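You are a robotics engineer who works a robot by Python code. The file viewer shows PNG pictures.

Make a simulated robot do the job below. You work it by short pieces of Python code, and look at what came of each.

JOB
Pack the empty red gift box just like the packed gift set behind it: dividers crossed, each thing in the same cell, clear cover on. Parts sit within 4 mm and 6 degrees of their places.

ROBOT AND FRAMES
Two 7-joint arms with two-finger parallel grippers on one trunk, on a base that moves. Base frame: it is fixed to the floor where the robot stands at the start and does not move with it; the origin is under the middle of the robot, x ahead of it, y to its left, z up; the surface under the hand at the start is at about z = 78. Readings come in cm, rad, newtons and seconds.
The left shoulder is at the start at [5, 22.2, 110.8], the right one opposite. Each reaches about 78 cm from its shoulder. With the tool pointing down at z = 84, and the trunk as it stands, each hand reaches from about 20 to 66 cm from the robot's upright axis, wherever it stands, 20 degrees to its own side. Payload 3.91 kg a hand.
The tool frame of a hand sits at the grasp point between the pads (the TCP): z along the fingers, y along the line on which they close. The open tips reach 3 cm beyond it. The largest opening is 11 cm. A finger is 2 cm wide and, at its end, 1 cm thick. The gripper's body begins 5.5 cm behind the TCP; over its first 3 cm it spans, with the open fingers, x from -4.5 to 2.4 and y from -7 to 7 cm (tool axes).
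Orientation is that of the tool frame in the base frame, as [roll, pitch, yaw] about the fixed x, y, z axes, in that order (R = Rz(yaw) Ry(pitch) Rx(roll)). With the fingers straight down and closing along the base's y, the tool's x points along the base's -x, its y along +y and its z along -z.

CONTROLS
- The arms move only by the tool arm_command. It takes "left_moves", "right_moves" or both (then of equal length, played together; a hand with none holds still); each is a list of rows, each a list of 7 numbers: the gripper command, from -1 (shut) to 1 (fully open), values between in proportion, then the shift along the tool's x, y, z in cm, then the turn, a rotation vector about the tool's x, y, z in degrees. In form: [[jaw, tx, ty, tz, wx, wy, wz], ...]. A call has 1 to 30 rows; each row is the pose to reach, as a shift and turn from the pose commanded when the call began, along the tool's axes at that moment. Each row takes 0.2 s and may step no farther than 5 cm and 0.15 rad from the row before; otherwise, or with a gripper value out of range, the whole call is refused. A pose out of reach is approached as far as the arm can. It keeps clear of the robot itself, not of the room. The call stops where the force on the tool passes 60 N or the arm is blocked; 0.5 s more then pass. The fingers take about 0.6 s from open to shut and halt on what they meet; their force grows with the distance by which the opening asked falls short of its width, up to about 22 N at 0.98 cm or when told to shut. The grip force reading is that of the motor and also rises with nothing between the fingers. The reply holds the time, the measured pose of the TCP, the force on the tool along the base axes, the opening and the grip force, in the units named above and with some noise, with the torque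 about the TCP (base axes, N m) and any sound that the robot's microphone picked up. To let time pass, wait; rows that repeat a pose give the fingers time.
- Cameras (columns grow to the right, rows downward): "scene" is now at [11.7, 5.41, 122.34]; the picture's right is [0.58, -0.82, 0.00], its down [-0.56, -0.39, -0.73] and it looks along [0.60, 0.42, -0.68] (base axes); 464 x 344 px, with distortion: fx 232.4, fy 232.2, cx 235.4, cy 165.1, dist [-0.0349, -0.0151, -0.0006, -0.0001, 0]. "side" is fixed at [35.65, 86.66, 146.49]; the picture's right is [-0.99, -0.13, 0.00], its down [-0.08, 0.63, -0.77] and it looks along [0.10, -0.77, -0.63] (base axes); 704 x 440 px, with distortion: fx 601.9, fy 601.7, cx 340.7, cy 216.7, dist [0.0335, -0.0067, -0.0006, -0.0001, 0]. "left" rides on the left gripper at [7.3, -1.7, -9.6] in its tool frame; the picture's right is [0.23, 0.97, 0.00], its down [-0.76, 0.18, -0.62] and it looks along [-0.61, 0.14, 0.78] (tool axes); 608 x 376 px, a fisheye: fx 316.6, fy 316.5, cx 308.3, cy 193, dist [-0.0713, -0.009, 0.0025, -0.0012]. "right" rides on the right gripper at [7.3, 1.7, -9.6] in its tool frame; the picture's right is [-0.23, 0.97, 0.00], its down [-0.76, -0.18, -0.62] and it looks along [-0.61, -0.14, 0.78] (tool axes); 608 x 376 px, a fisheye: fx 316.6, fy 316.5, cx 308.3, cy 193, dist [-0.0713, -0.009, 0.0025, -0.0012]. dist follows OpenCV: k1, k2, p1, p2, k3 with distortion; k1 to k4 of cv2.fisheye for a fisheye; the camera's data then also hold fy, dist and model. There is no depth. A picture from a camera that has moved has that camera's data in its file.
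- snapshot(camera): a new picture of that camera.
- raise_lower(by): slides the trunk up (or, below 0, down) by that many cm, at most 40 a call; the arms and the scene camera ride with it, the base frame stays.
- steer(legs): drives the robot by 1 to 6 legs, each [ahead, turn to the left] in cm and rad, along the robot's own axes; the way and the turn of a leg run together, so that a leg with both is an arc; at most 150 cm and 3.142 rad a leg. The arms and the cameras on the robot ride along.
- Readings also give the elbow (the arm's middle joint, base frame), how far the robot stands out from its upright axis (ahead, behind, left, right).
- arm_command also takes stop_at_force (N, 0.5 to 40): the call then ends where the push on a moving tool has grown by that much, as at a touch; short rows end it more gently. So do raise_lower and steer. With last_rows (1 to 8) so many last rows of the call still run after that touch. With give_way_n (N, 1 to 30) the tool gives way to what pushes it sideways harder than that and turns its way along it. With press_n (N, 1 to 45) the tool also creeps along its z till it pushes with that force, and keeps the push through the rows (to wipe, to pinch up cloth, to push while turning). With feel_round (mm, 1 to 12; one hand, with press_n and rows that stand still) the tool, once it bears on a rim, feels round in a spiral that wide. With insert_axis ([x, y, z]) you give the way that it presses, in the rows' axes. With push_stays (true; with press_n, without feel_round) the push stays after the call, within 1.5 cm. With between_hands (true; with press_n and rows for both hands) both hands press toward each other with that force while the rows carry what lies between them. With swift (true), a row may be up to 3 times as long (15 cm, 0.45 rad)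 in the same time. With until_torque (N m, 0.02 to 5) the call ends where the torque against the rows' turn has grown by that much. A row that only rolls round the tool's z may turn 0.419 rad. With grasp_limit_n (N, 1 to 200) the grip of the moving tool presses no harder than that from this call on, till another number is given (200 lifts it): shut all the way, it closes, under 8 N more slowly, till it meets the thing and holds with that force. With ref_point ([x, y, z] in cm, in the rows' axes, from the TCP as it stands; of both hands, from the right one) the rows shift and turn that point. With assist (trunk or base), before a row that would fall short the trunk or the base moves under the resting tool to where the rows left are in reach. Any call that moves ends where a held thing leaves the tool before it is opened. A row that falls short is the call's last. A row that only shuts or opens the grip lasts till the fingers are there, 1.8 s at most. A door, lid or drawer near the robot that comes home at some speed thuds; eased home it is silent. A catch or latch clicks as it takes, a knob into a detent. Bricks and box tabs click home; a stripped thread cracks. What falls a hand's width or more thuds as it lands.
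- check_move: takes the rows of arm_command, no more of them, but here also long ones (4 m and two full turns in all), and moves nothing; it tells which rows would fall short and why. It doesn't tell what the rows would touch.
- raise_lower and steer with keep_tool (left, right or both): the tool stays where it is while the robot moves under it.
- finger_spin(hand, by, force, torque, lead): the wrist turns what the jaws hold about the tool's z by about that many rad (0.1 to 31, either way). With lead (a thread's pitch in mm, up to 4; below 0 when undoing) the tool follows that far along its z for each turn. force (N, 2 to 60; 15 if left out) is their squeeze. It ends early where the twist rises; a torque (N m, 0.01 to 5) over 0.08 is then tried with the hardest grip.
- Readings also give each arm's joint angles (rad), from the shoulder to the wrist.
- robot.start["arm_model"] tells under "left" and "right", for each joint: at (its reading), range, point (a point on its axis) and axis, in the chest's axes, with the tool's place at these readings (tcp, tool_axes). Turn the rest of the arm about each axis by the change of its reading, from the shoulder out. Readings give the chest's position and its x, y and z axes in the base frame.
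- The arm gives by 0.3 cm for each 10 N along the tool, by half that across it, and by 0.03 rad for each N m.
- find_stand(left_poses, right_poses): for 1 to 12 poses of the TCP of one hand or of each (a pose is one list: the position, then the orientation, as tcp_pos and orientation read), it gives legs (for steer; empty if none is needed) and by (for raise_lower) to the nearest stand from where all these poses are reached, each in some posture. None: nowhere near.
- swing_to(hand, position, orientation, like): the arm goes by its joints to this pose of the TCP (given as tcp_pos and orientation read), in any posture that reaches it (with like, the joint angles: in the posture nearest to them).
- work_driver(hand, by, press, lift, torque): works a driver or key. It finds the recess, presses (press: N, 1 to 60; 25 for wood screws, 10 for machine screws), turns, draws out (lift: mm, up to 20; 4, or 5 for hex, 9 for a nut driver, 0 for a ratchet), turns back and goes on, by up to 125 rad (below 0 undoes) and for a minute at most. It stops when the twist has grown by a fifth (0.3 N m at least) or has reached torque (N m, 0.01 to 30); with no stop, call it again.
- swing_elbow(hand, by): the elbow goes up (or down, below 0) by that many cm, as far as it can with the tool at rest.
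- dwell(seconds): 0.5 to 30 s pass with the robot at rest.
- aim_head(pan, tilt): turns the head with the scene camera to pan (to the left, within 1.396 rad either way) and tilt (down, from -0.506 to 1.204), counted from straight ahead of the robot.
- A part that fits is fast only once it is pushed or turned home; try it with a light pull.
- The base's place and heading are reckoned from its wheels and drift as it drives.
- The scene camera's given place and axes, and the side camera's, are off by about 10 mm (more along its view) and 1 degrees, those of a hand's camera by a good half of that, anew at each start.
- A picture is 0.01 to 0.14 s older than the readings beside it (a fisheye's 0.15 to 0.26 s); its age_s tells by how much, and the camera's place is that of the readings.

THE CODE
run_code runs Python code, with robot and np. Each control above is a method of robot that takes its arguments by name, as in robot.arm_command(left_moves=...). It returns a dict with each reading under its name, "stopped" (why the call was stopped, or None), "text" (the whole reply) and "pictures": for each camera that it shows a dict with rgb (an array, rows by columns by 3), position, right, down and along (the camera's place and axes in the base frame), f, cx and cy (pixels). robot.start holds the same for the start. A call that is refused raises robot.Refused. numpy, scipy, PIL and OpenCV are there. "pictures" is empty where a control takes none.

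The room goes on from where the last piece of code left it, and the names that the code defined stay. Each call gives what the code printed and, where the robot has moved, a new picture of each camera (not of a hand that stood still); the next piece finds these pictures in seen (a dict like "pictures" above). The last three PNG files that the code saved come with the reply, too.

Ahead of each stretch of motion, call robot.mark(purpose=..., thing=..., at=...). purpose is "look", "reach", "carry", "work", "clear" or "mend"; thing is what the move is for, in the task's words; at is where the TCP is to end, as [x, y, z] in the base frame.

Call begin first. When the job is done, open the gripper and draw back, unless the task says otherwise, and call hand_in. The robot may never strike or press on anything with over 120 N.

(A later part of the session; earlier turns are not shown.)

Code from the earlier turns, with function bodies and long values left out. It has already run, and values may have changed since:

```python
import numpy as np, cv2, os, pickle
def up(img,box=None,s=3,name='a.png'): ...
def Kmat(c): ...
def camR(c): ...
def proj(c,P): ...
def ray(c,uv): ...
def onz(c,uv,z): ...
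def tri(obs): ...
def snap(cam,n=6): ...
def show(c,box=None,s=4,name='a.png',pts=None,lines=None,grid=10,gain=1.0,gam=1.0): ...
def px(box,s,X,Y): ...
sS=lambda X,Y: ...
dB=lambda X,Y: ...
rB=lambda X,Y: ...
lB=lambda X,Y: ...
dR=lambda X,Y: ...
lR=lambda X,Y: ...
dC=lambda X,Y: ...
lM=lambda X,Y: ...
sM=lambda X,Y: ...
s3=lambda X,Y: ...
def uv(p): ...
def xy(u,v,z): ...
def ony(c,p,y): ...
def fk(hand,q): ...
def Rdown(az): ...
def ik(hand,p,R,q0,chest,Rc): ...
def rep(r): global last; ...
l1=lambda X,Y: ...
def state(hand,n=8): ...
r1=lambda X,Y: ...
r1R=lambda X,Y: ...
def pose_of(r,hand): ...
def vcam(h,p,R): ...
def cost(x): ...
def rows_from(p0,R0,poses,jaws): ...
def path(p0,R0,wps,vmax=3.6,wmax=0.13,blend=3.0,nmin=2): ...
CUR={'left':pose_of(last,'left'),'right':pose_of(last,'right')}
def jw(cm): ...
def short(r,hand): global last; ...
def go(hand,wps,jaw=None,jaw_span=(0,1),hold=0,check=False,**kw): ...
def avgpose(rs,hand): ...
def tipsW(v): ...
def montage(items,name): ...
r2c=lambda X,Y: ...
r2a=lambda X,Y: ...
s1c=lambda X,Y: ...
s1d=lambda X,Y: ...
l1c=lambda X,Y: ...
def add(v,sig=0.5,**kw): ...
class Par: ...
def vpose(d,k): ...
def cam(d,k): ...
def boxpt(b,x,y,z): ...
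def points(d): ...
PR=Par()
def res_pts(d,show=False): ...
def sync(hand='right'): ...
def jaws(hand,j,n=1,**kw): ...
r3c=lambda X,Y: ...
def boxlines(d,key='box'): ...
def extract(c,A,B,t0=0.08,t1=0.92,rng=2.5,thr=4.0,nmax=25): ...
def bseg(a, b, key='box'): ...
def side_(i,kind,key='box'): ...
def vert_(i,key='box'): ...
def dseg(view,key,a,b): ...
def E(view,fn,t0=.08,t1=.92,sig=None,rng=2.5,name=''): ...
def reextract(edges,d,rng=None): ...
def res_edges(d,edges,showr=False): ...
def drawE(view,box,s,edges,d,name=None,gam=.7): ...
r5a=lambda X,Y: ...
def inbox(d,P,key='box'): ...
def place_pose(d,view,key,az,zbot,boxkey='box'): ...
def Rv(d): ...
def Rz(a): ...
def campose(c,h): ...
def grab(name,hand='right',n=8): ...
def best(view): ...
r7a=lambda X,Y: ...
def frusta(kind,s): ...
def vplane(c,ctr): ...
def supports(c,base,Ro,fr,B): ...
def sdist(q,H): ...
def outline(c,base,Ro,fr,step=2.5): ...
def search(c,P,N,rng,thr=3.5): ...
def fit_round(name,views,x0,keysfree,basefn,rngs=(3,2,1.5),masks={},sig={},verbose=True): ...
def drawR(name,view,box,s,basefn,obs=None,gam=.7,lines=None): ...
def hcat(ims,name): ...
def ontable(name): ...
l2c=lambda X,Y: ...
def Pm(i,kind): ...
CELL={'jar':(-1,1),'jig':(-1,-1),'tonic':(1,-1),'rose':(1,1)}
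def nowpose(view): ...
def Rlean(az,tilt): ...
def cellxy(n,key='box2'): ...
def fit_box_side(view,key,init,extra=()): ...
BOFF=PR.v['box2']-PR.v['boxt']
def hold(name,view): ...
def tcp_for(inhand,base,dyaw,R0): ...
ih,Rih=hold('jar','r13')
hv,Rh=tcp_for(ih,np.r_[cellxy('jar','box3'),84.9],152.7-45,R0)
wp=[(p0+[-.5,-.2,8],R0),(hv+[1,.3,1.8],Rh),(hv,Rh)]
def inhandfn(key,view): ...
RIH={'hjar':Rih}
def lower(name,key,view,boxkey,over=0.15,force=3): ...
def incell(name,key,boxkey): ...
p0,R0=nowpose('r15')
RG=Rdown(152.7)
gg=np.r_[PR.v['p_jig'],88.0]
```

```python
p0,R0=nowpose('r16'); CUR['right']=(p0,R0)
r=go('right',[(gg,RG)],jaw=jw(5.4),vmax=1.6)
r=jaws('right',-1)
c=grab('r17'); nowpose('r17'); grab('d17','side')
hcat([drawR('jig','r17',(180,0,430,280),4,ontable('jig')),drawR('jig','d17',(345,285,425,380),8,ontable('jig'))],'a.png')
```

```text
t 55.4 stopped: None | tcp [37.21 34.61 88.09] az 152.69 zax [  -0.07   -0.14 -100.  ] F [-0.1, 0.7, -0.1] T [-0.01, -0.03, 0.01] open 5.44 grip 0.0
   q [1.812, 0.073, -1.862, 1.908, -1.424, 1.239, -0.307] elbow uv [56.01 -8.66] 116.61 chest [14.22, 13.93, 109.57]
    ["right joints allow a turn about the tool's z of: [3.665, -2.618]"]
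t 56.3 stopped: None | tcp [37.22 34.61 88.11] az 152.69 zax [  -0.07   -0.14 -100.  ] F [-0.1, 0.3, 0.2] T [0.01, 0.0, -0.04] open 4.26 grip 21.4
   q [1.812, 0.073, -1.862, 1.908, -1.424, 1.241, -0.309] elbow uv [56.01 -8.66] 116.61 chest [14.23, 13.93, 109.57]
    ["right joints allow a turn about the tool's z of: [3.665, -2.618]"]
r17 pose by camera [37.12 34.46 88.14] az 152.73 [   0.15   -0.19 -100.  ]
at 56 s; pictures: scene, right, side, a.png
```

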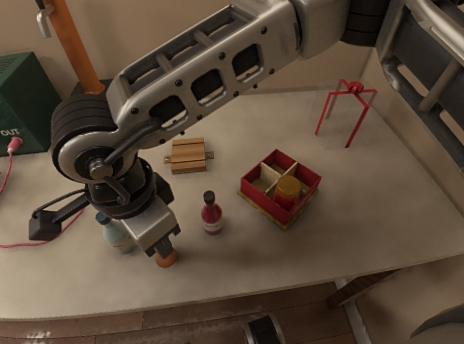

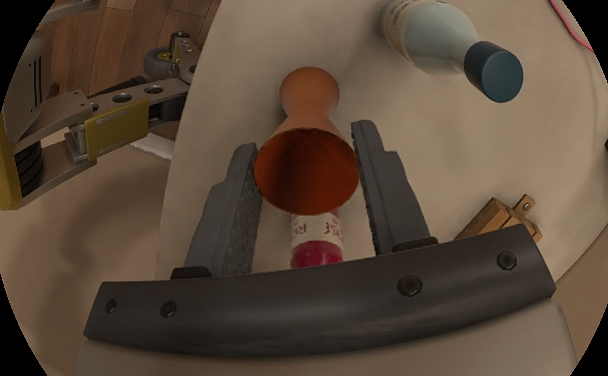

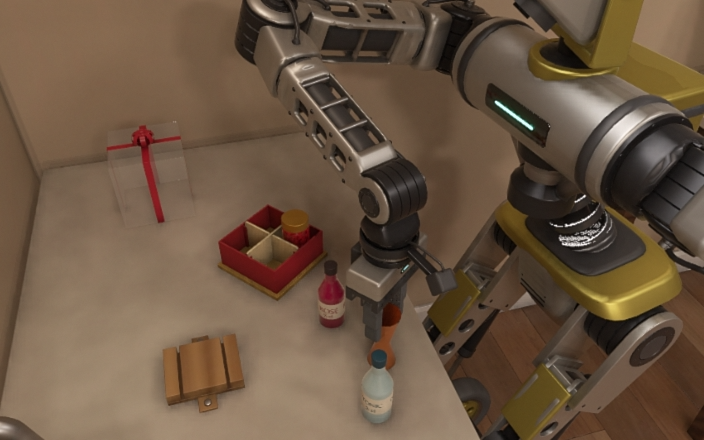

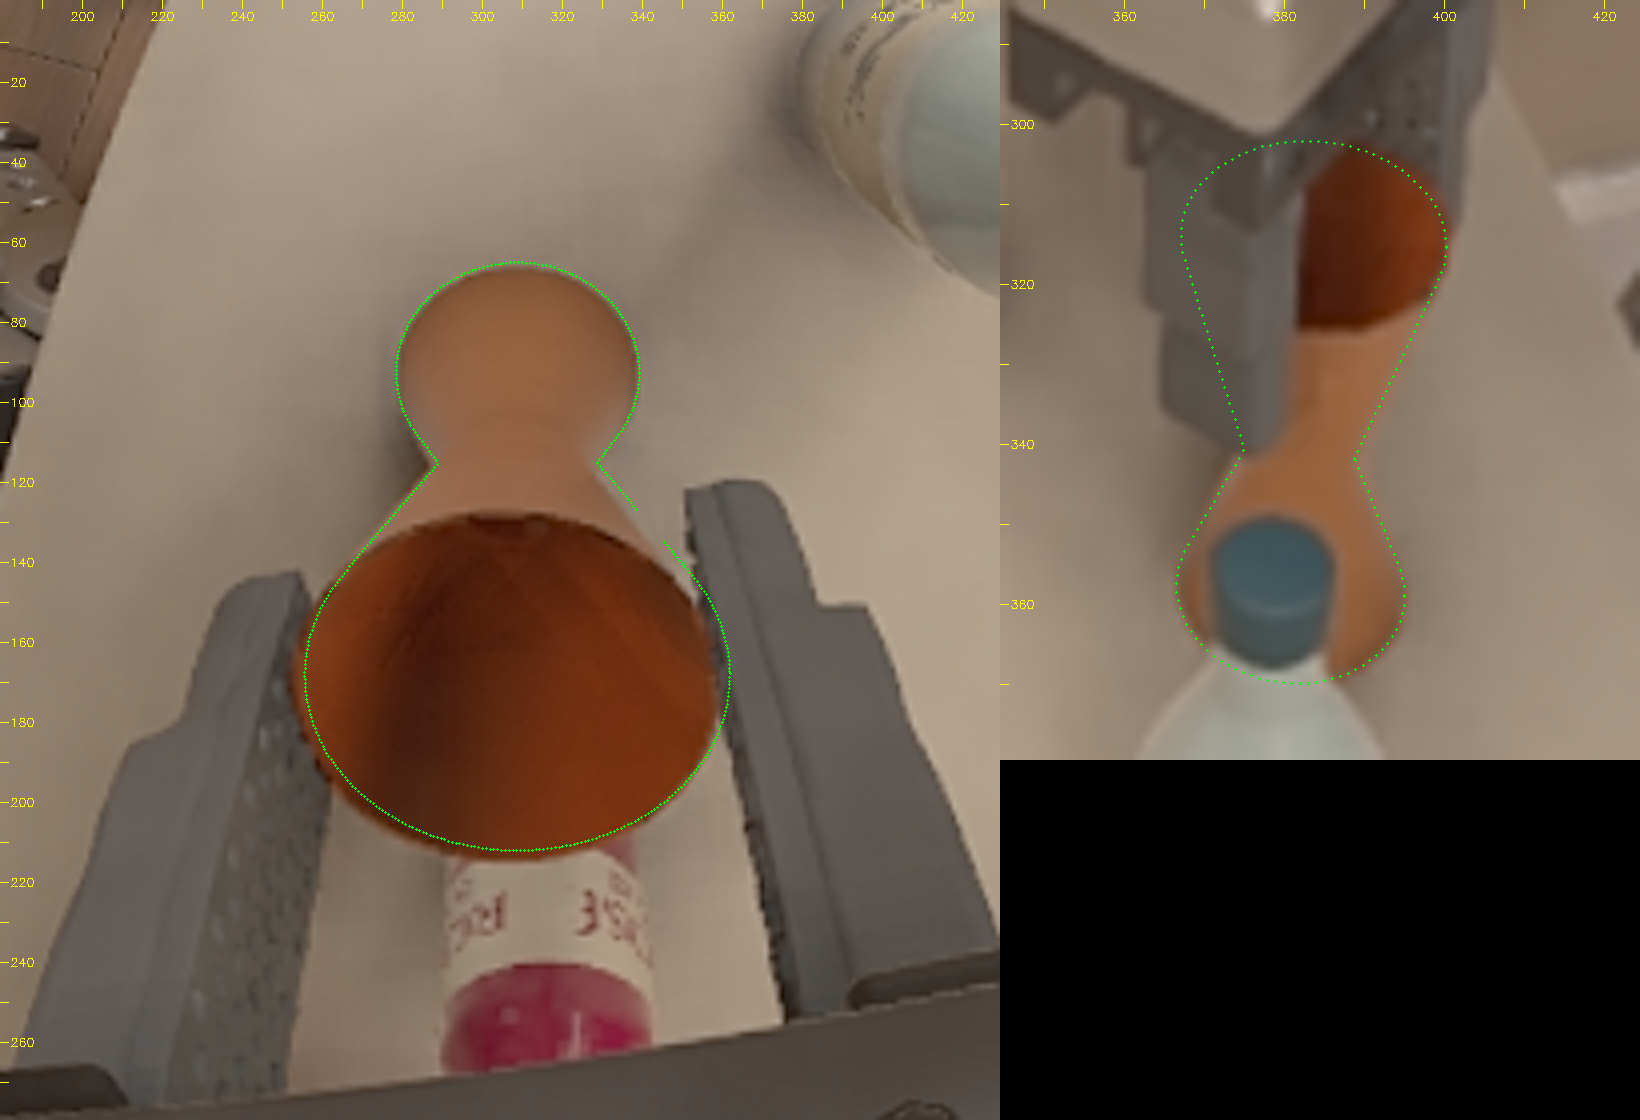

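```python
p0,R0=nowpose('r17'); CUR['right']=(p0,R0)
ih,Rih=hold('jig','r17'); ih[1]=0; print(ih)
RIH['hjig']=Rih; PR.add('hjig',np.r_[ih,0,0,0],[.3,.3,.15,3,3,.01])
hv,Rh=tcp_for(ih,np.r_[cellxy('jig','box3'),85.0],0,R0)
wp=[(p0+[0,0,13.3],R0),(hv+[0,0,5.7],Rh),(hv,Rh)]
robot.mark(purpose='carry',thing='jigger',at=[float(hv[0]),float(hv[1]),float(hv[2]-6.3)])
r=go('right',wp,blend=3.5,vmax=3.0)
c=grab('r18'); nowpose('r18'); grab('d18','side')
fit_box_side('d18','box4','box3'); PR.v['box4']=PR.v['box4']+BOFF
ob=fit_round('jig',['r18','d18'],None,['hjig'],inhandfn('hjig','r18'),sig={'r18':1.2,'d18':.4},masks={'r18':lambda P:(P[:,1]<135)|(P[:,1]>190)})
print(inbox(PR.v,inhandfn('hjig','r18')(PR.v,0)[0],'box4'))
hcat([drawR('jig','r18',(150,0,470,280),4,inhandfn('hjig','r18'),ob,lines=boxlines(PR.v,'box4'))],'a.png')
hcat([drawR('jig','d18',(205,140,345,310),6,inhandfn('hjig','r18'),ob,lines=boxlines(PR.v,'box4'))],'b.png')
```

```text
[ 0.05  0.   10.21]
t 60.3 stopped: None | tcp [58.2  13.73 94.94] az 152.69 zax [  -0.07   -0.14 -100.  ] F [-0.2, 1.0, -1.4] T [0.0, -0.03, 0.0] open 4.26 grip 22.0
   q [1.88, 1.094, -1.768, 2.126, -1.41, 1.566, -1.066] elbow uv [ 46.46 -36.33] 113.91 chest [14.09, 13.92, 109.68]
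    ["right joints allow a turn about the tool's z of: [4.014, -1.92]"]
r18 pose by camera [58.25 13.77 95.01] az 152.75 [   0.12   -0.14 -100.  ]
box4 [56.91 17.64 62.74] +- [0.02 0.02 0.3 ]
rms 0.69 177
  hjig [ 0.02  0.13 10.1  -0.77  0.16  0.  ] +- [0.02 0.01 0.03 0.16 0.24 0.01]
[[-2.74 -2.94  6.96]]
at 60 s; pictures: scene, right, side, a.png, b.png
```

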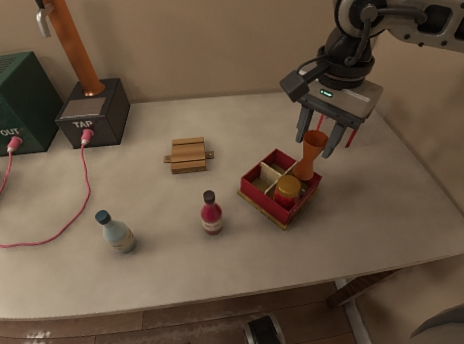

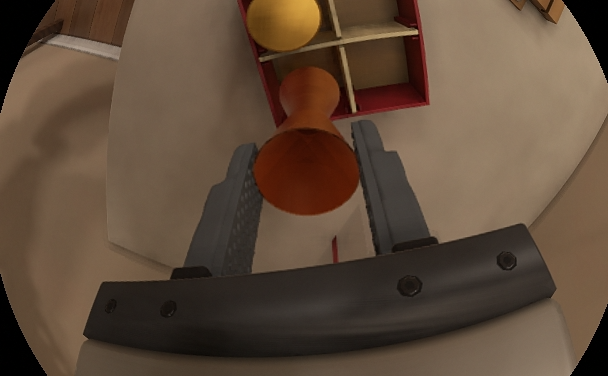

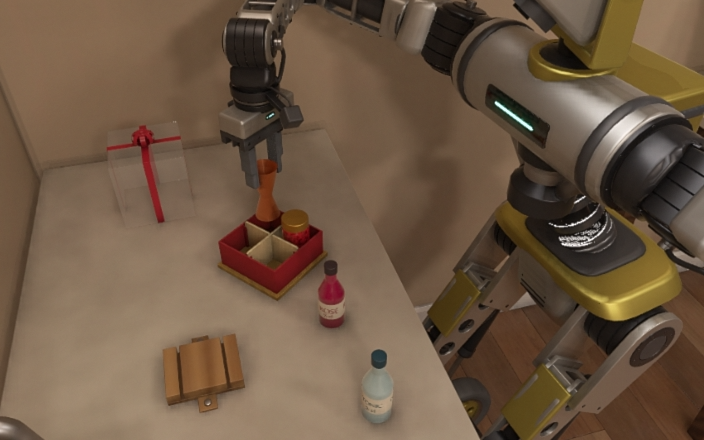

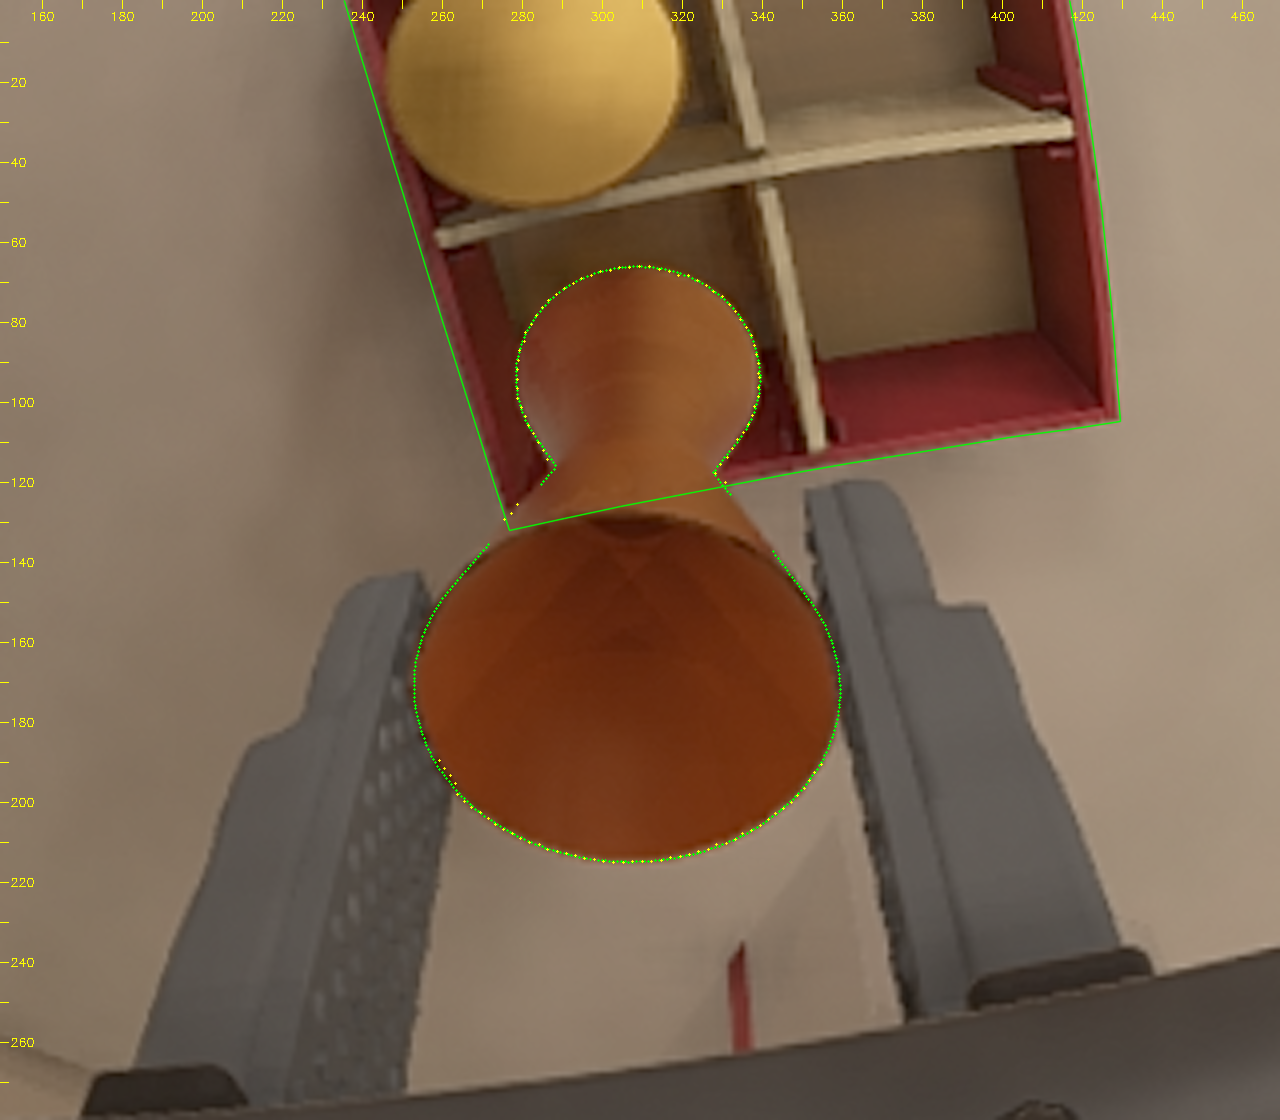

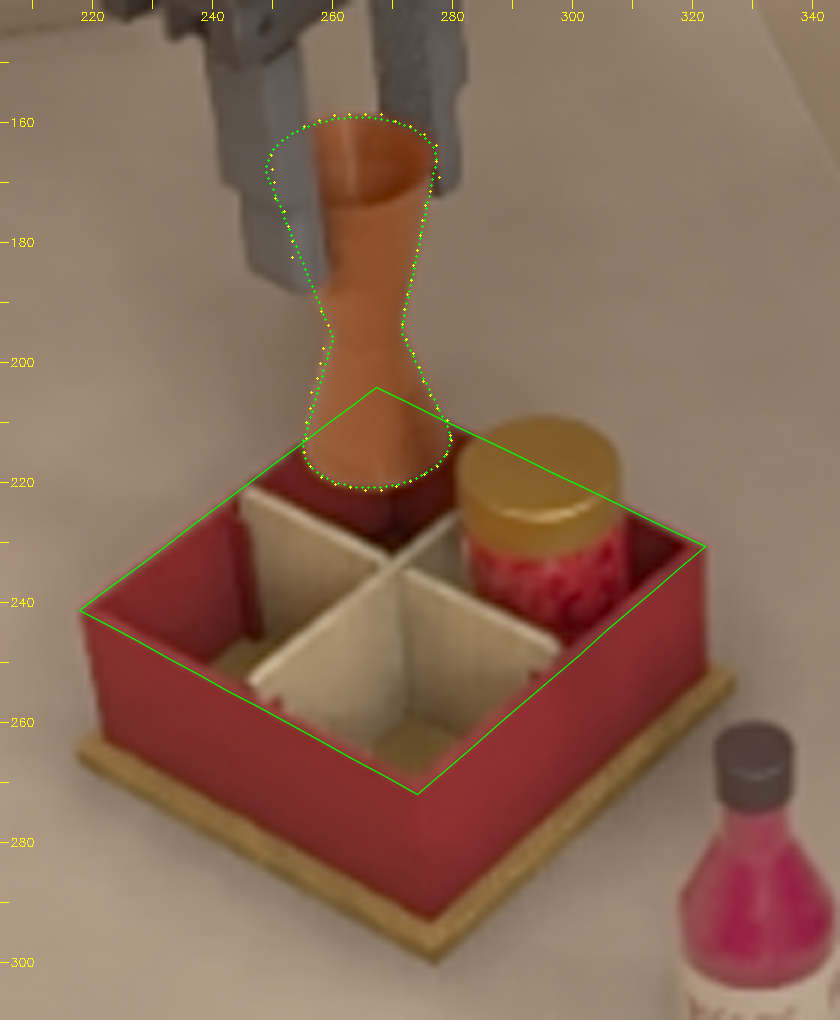

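```python
r=lower('jig','hjig','r18','box4')
c=grab('r19'); nowpose('r19'); grab('d19','side')
hcat([drawR('jig','r19',(150,0,470,280),3,incell('jig','f_jig','box4'),lines=boxlines(PR.v,'box4')),drawR('jig','d19',(205,170,345,310),6,incell('jig','f_jig','box4'),lines=boxlines(PR.v,'box4'))],'a.png')
ob=fit_round('tonic',['d19','r17','r16'],None,['p_tonic'],ontable('tonic'),sig={'r17':1.5,'r16':1.5,'d19':.4})
```

```text
base in box [[-2.74 -2.94  6.96]] tilt [-0.78  0.2   0.  ] move [-0.09  0.04 -6.23]
t 63.8 stopped: stopped in row 10 (right hand): the force on the tool changed by as much as was asked; the commanded pose now lies on the row's line, as far along as the tool got | tcp [58.15 13.73 88.9 ] az 152.64 zax [ -0.31  -1.26 -99.99] F [1.0, -0.4, 0.5] T [-0.03, 0.01, 0.02] open 4.26 grip 21.7
   q [1.775, 1.08, -1.866, 2.129, -1.546, 1.435, -1.051] elbow uv [ 47.11 -35.73] 112.17 chest [14.18, 14.0, 109.47]
    ["right joints allow a turn about the tool's z of: [4.014, -1.92]", "stopped in row 10 (right hand): the force on the tool changed by as much as was asked; the commanded pose now lies on the row's line, as far along as the tool got"]
r19 pose by camera [58.27 13.82 88.94] az 152.95 [ -0.21  -1.25 -99.99]
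rms 0.67 315
  p_tonic [37.07 42.88] +- [0.01 0.01]
at 64 s; pictures: scene, right, side, a.png
```

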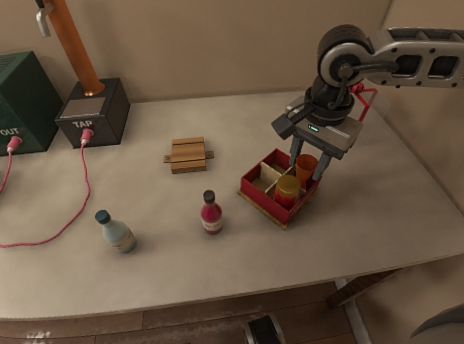

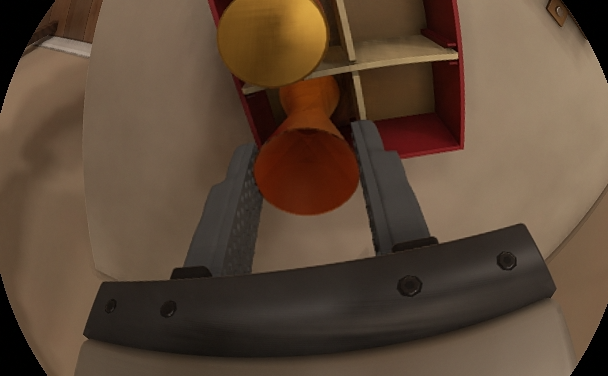

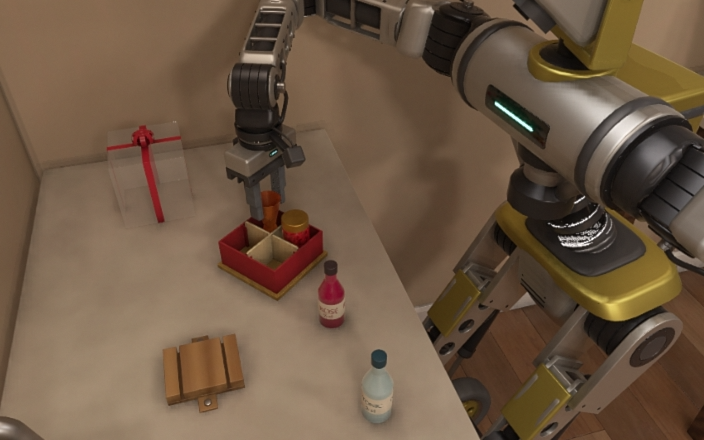

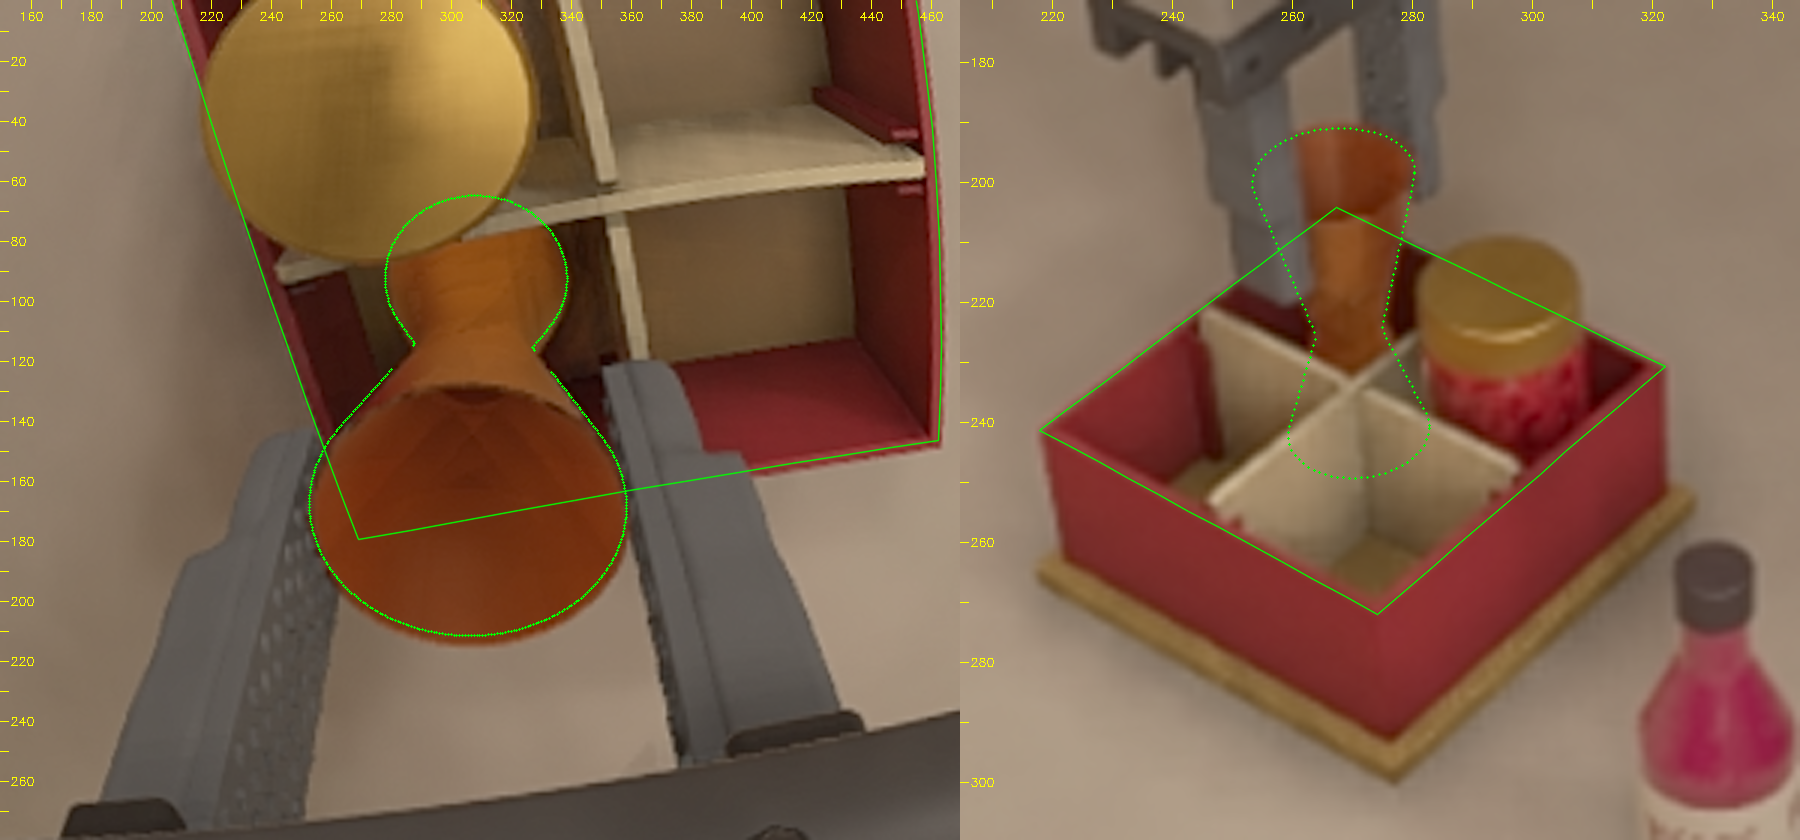

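```python
p0,R0=nowpose('r19'); CUR['right']=(p0,R0)
robot.mark(purpose='clear',thing='jigger',at=[float(p0[0]),float(p0[1]),94.5])
r=jaws('right',jw(5.8),2)
RG=Rdown(152.7); gt=np.r_[PR.v['p_tonic'],90.15]
robot.mark(purpose='reach',thing='tonic bottle',at=[float(v) for v in gt])
r=go('right',[(p0+[0,0,6.5],R0),(gt+[0,0,6],RG),(gt+[0,0,3.2],RG)],jaw=jw(4.0),jaw_span=(.25,.8),blend=2.5,vmax=3.4)
c=grab('r20'); nowpose('r20'); grab('d20','side')
hcat([drawR('tonic','r20',(200,0,410,220),4,ontable('tonic')),drawR('jig','d20',(205,180,345,310),6,incell('jig','f_jig','box4'),lines=boxlines(PR.v,'box4'))],'a.png')
```

```text
t 64.6 stopped: None | tcp [58.14 13.72 88.9 ] az 152.64 zax [ -0.31  -1.26 -99.99] F [-0.9, 0.8, 0.3] T [0.01, 0.01, 0.01] open 5.85 grip 0.0
   q [1.775, 1.08, -1.866, 2.129, -1.546, 1.435, -1.051] elbow uv [ 47.11 -35.73] 112.17 chest [14.18, 14.0, 109.47]
    ["right joints allow a turn about the tool's z of: [4.014, -1.92]"]
t 68.1 stopped: None | tcp [36.86 43.06 93.31] az 152.69 zax [  -0.17   -0.54 -100.  ] F [-0.9, 0.4, -0.6] T [0.01, 0.02, -0.02] open 4.04 grip 0.1
   q [1.794, -0.115, -1.705, 1.504, -1.332, 1.433, -0.494] elbow uv [54.7  -3.15] 115.83 chest [14.23, 13.92, 109.64]
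    ["right joints allow a turn about the tool's z of: [3.84, -2.443]"]
r20 pose by camera [37.06 43.02 93.25] az 152.72 [  -0.28   -0.52 -100.  ]
at 68 s; pictures: scene, right, side, a.png
```

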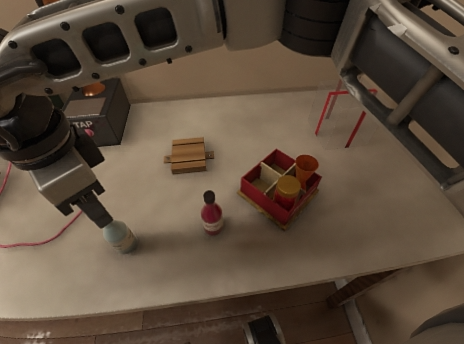

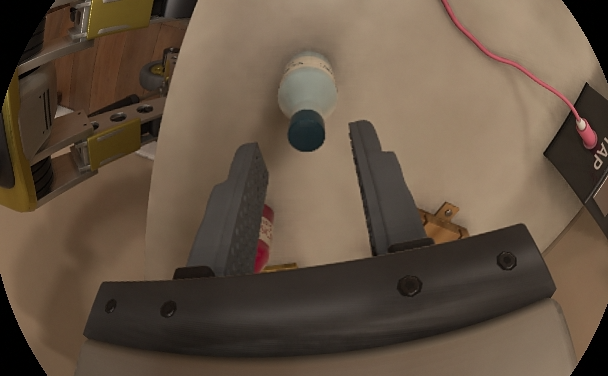

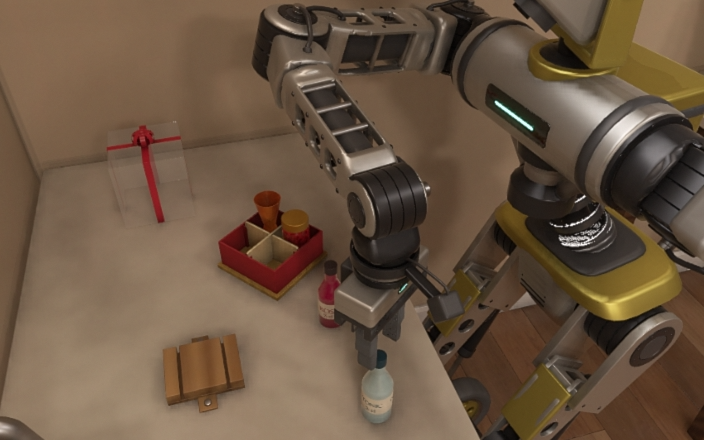

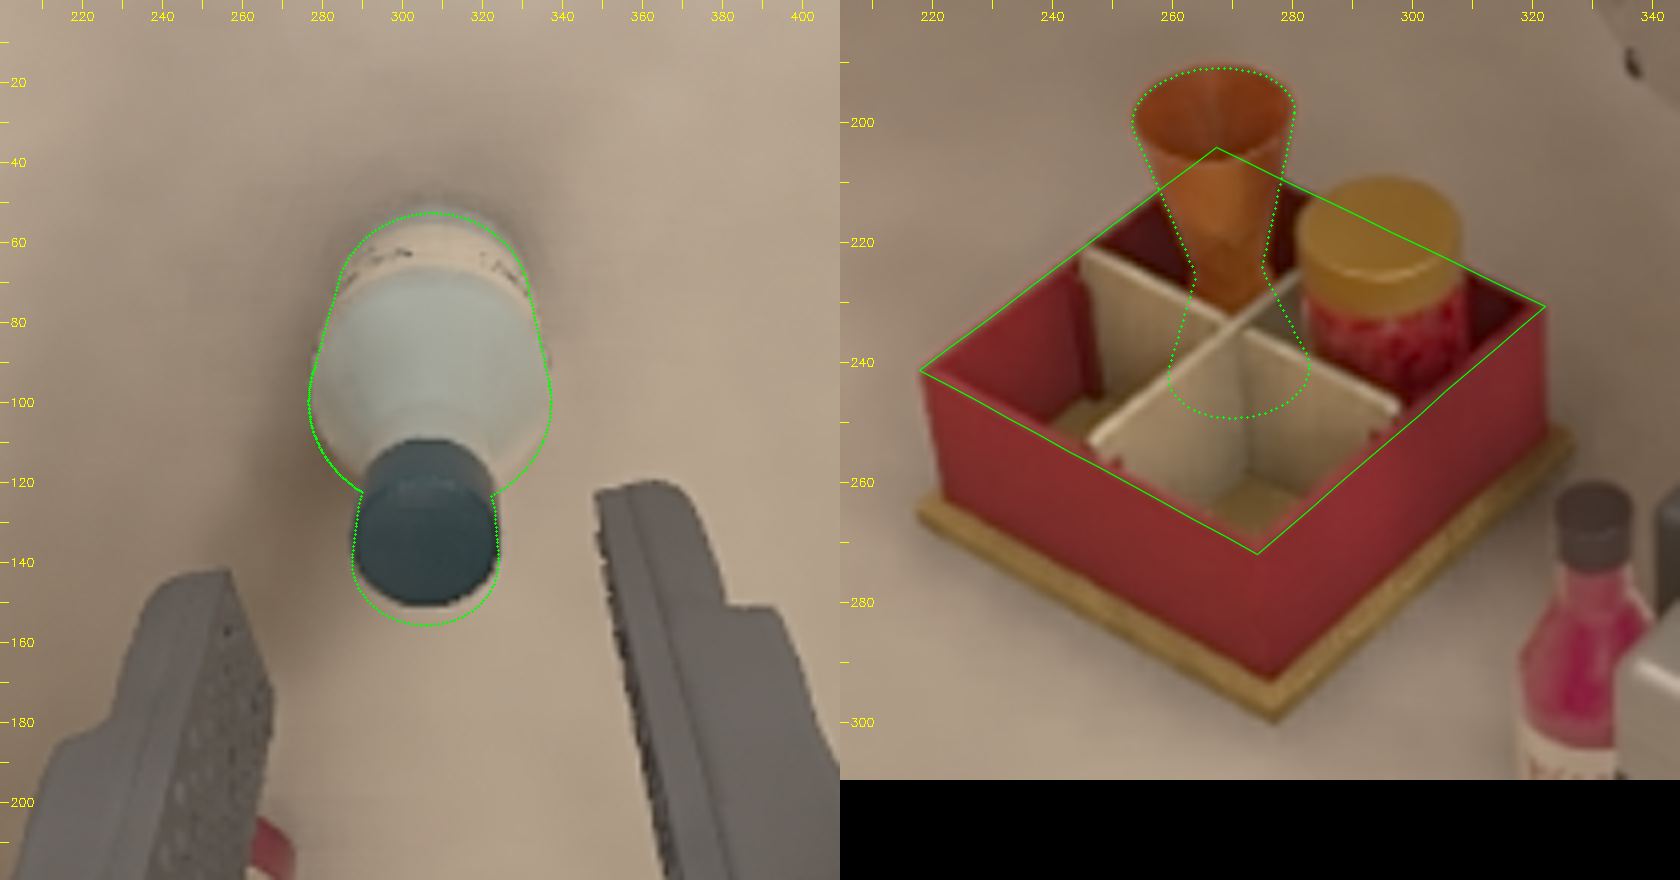

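```python
p0,R0=nowpose('r20'); CUR['right']=(p0,R0)
gt=gt+RG@[0.15,0,0]
r=go('right',[(gt,RG)],jaw=jw(3.0),vmax=1.6)
r=jaws('right',-1)
c=grab('r21'); nowpose('r21'); grab('d21','side')
hcat([drawR('tonic','r21',(200,0,410,220),4,ontable('tonic')),drawR('tonic','d21',(345,330,415,430),8,ontable('tonic'))],'a.png')
```

```text
t 69.2 stopped: None | tcp [36.93 42.91 90.16] az 152.64 zax [   0.53    0.58 -100.  ] F [0.2, 0.0, 0.3] T [0.02, -0.02, 0.0] open 3.08 grip 0.0
   q [1.745, -0.117, -1.758, 1.529, -1.391, 1.372, -0.469] elbow uv [54.83 -3.11] 114.7 chest [14.23, 13.91, 109.64]
    ["right joints allow a turn about the tool's z of: [3.665, -2.443]"]
t 69.8 stopped: None | tcp [36.94 42.9  90.16] az 152.58 zax [   0.48    0.27 -100.  ] F [-0.6, -0.8, 0.1] T [0.0, -0.03, 0.02] open 1.8 grip 21.6
   q [1.745, -0.115, -1.758, 1.529, -1.391, 1.372, -0.469] elbow uv [54.83 -3.11] 114.7 chest [14.23, 13.91, 109.64]
    ["right joints allow a turn about the tool's z of: [3.665, -2.443]"]
r21 pose by camera [37.14 42.82 90.13] az 152.69 [   0.43    0.54 -100.  ]
at 70 s; pictures: scene, right, side, a.png
```

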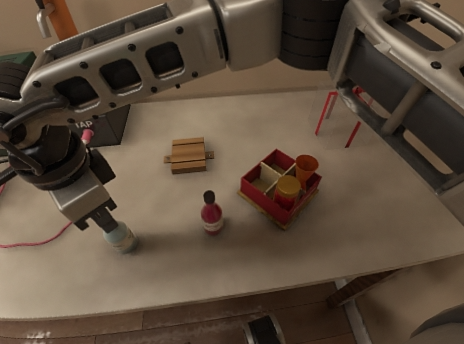

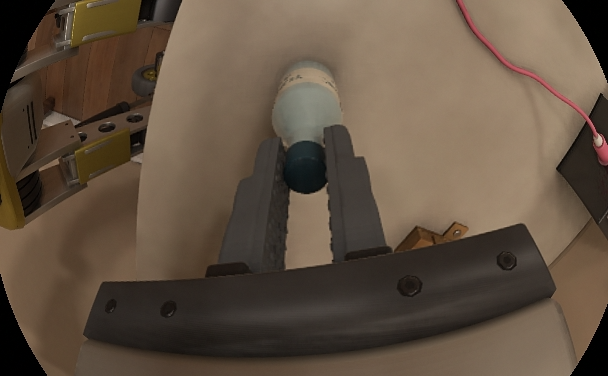

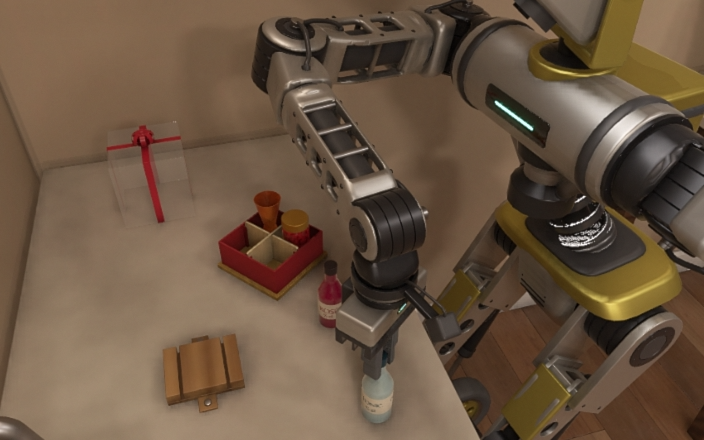

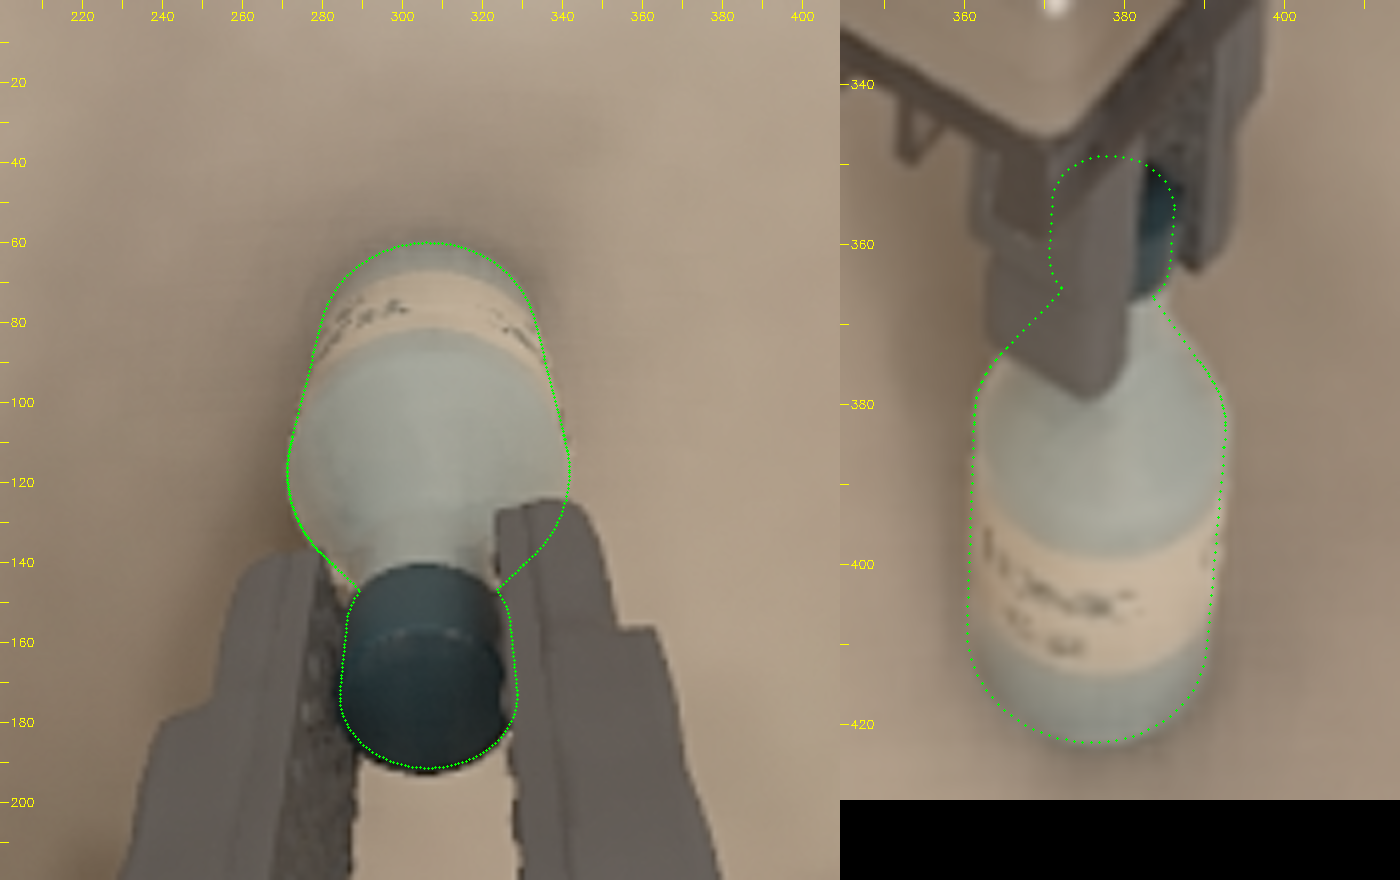

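```python
p0,R0=nowpose('r21'); CUR['right']=(p0,R0)
ih,Rih=hold('tonic','r21'); print(ih)
RIH['hton']=Rih; PR.add('hton',np.r_[ih,0,0,0],[.3,.3,.15,3,3,.01])
hv,Rh=tcp_for(ih,np.r_[cellxy('tonic','box4'),85.0],0,R0)
wp=[(p0+[.3,0,7],R0),(np.array([51,35,hv[2]+2]),R0),(hv+[0,.3,1.8],Rh),(hv,Rh)]
robot.mark(purpose='carry',thing='tonic bottle',at=[float(hv[0]),float(hv[1]),float(hv[2]-6.3)])
r=go('right',wp,blend=4,vmax=3.0)
c=grab('r22'); nowpose('r22'); grab('d22','side')
fit_box_side('d22','box5','box4'); PR.v['box5']=PR.v['box5']+BOFF
ob=fit_round('tonic',['r22','d22'],None,['hton'],inhandfn('hton','r22'),sig={'r22':1.2,'d22':.4},masks={'r22':lambda P:(P[:,1]<120)|((P[:,1]>180)&(abs(P[:,0]-306)<15))})
print(inbox(PR.v,inhandfn('hton','r22')(PR.v,0)[0],'box5'))
hcat([drawR('tonic','r22',(150,0,400,220),4,inhandfn('hton','r22'),ob,lines=boxlines(PR.v,'box5')),drawR('tonic','d22',(205,140,345,310),5,inhandfn('hton','r22'),ob,lines=boxlines(PR.v,'box5'))],'a.png')
```

```text
[ 0.01 -0.04 12.23]
t 73.7 stopped: None | tcp [60.72 18.79 97.22] az 152.52 zax [   0.53    0.58 -100.  ] F [0.4, 0.0, -0.8] T [-0.03, 0.02, 0.0] open 1.8 grip 21.5
   q [1.859, 0.916, -1.702, 1.915, -1.379, 1.599, -1.091] elbow uv [ 50.1  -31.86] 114.94 chest [14.19, 13.91, 109.55]
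    ["right joints allow a turn about the tool's z of: [4.189, -1.92]"]
r22 pose by camera [60.72 18.81 97.23] az 152.69 [   0.33    0.65 -100.  ]
box5 [56.91 17.65 62.77] +- [0.02 0.02 0.3 ]
rms 0.47 147
  hton [ 0.02  0.03 12.14 -0.64  0.22  0.  ] +- [0.02 0.02 0.03 0.17 0.16 0.01]
[[ 2.89 -2.84  7.17]]
at 74 s; pictures: scene, right, side, a.png
```

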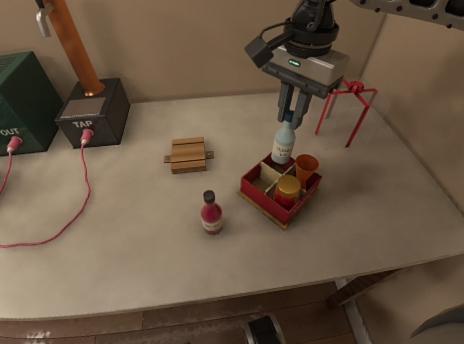

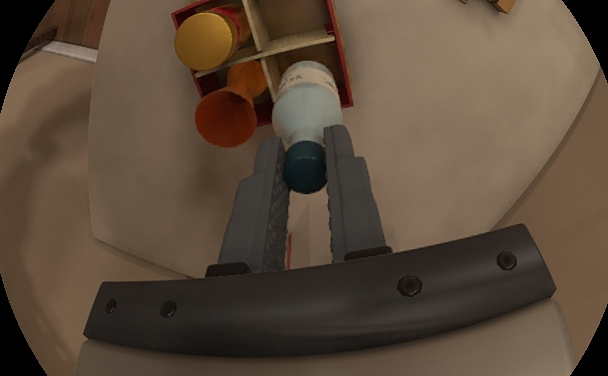

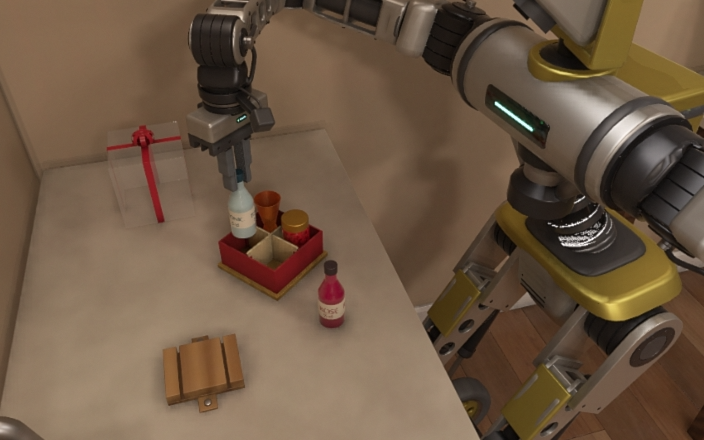

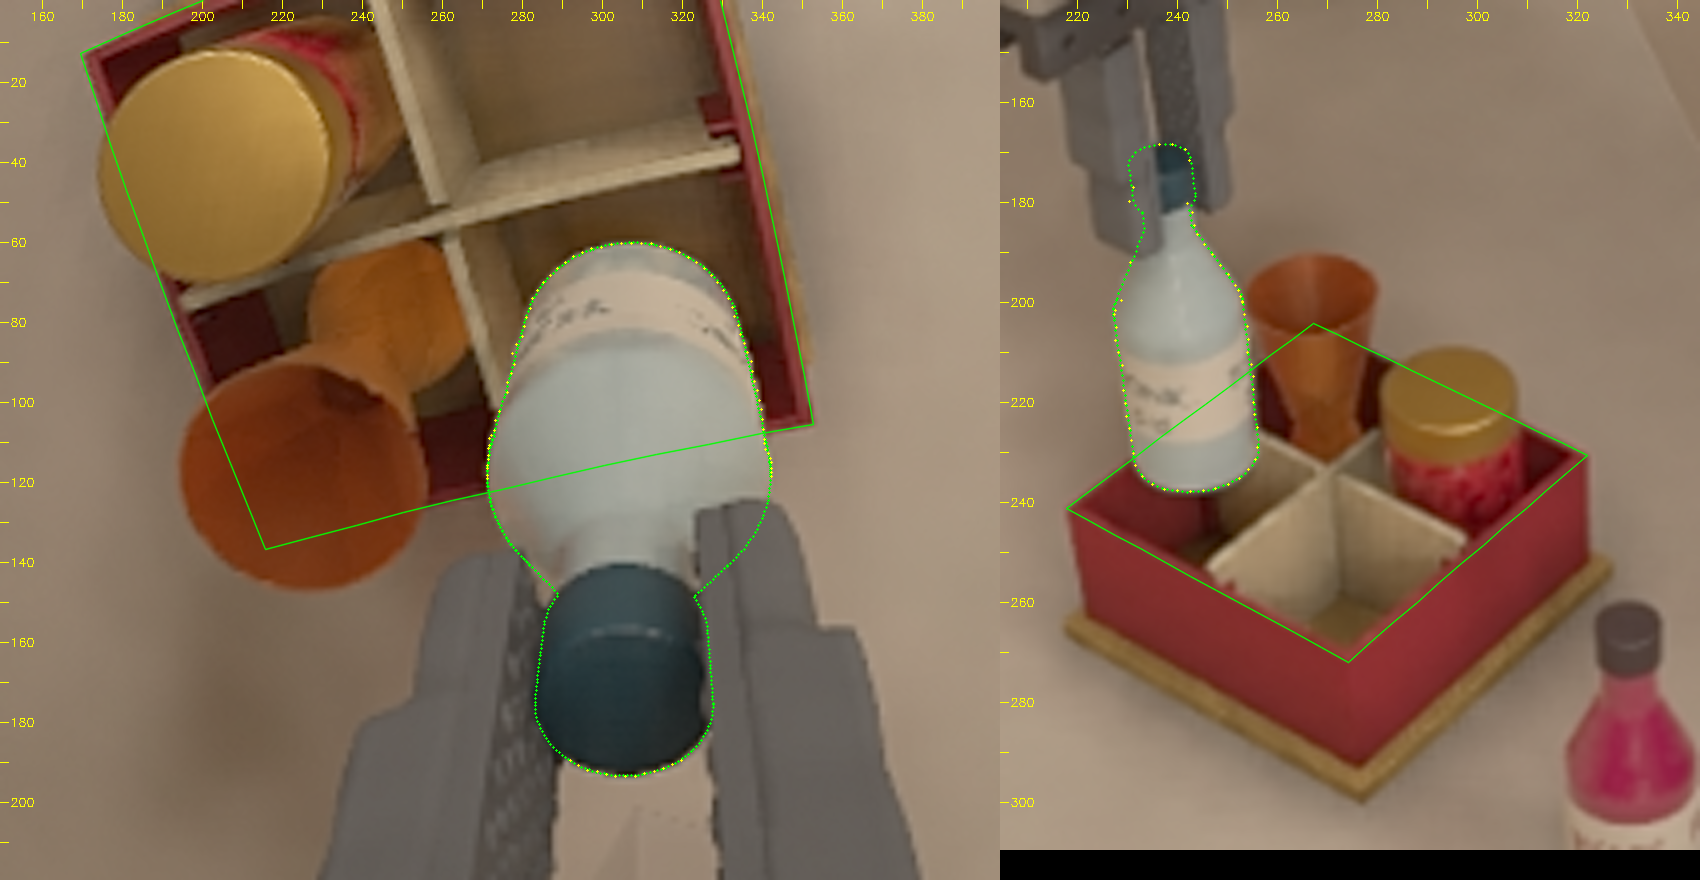

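```python
r=lower('tonic','hton','r22','box5')
c=grab('r23'); nowpose('r23'); grab('d23','side')
hcat([drawR('tonic','r23',(150,0,470,280),3,incell('tonic','f_tonic','box5'),lines=boxlines(PR.v,'box5')),drawR('tonic','d23',(205,170,345,310),6,incell('tonic','f_tonic','box5'),lines=boxlines(PR.v,'box5'))],'a.png')
ob=fit_round('rose',['d23','r9'],None,['p_rose'],ontable('rose'),sig={'r9':1.5,'d23':.4})
```

```text
base in box [[ 2.89 -2.84  7.17]] tilt [-0.79  0.09  0.  ] move [ 0.05  0.15 -6.44]
t 77.2 stopped: stopped in row 10 (right hand): the force on the tool changed by as much as was asked; the commanded pose now lies on the row's line, as far along as the tool got | tcp [60.67 18.96 90.84] az 152.64 zax [   0.01   -0.86 -100.  ] F [-0.1, 0.2, 0.1] T [-0.02, -0.05, 0.02] open 1.8 grip 22.0
   q [1.772, 0.899, -1.798, 1.923, -1.477, 1.475, -1.077] elbow uv [ 50.91 -32.02] 112.94 chest [14.06, 14.04, 109.2]
    ["right joints allow a turn about the tool's z of: [4.014, -1.92]", "stopped in row 10 (right hand): the force on the tool changed by as much as was asked; the commanded pose now lies on the row's line, as far along as the tool got"]
r23 pose by camera [60.67 18.95 90.92] az 152.62 [   0.14   -0.95 -100.  ]
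rms 0.66 203
  p_rose [45.3  28.52] +- [0.01 0.01]
at 77 s; pictures: scene, right, side, a.png
```

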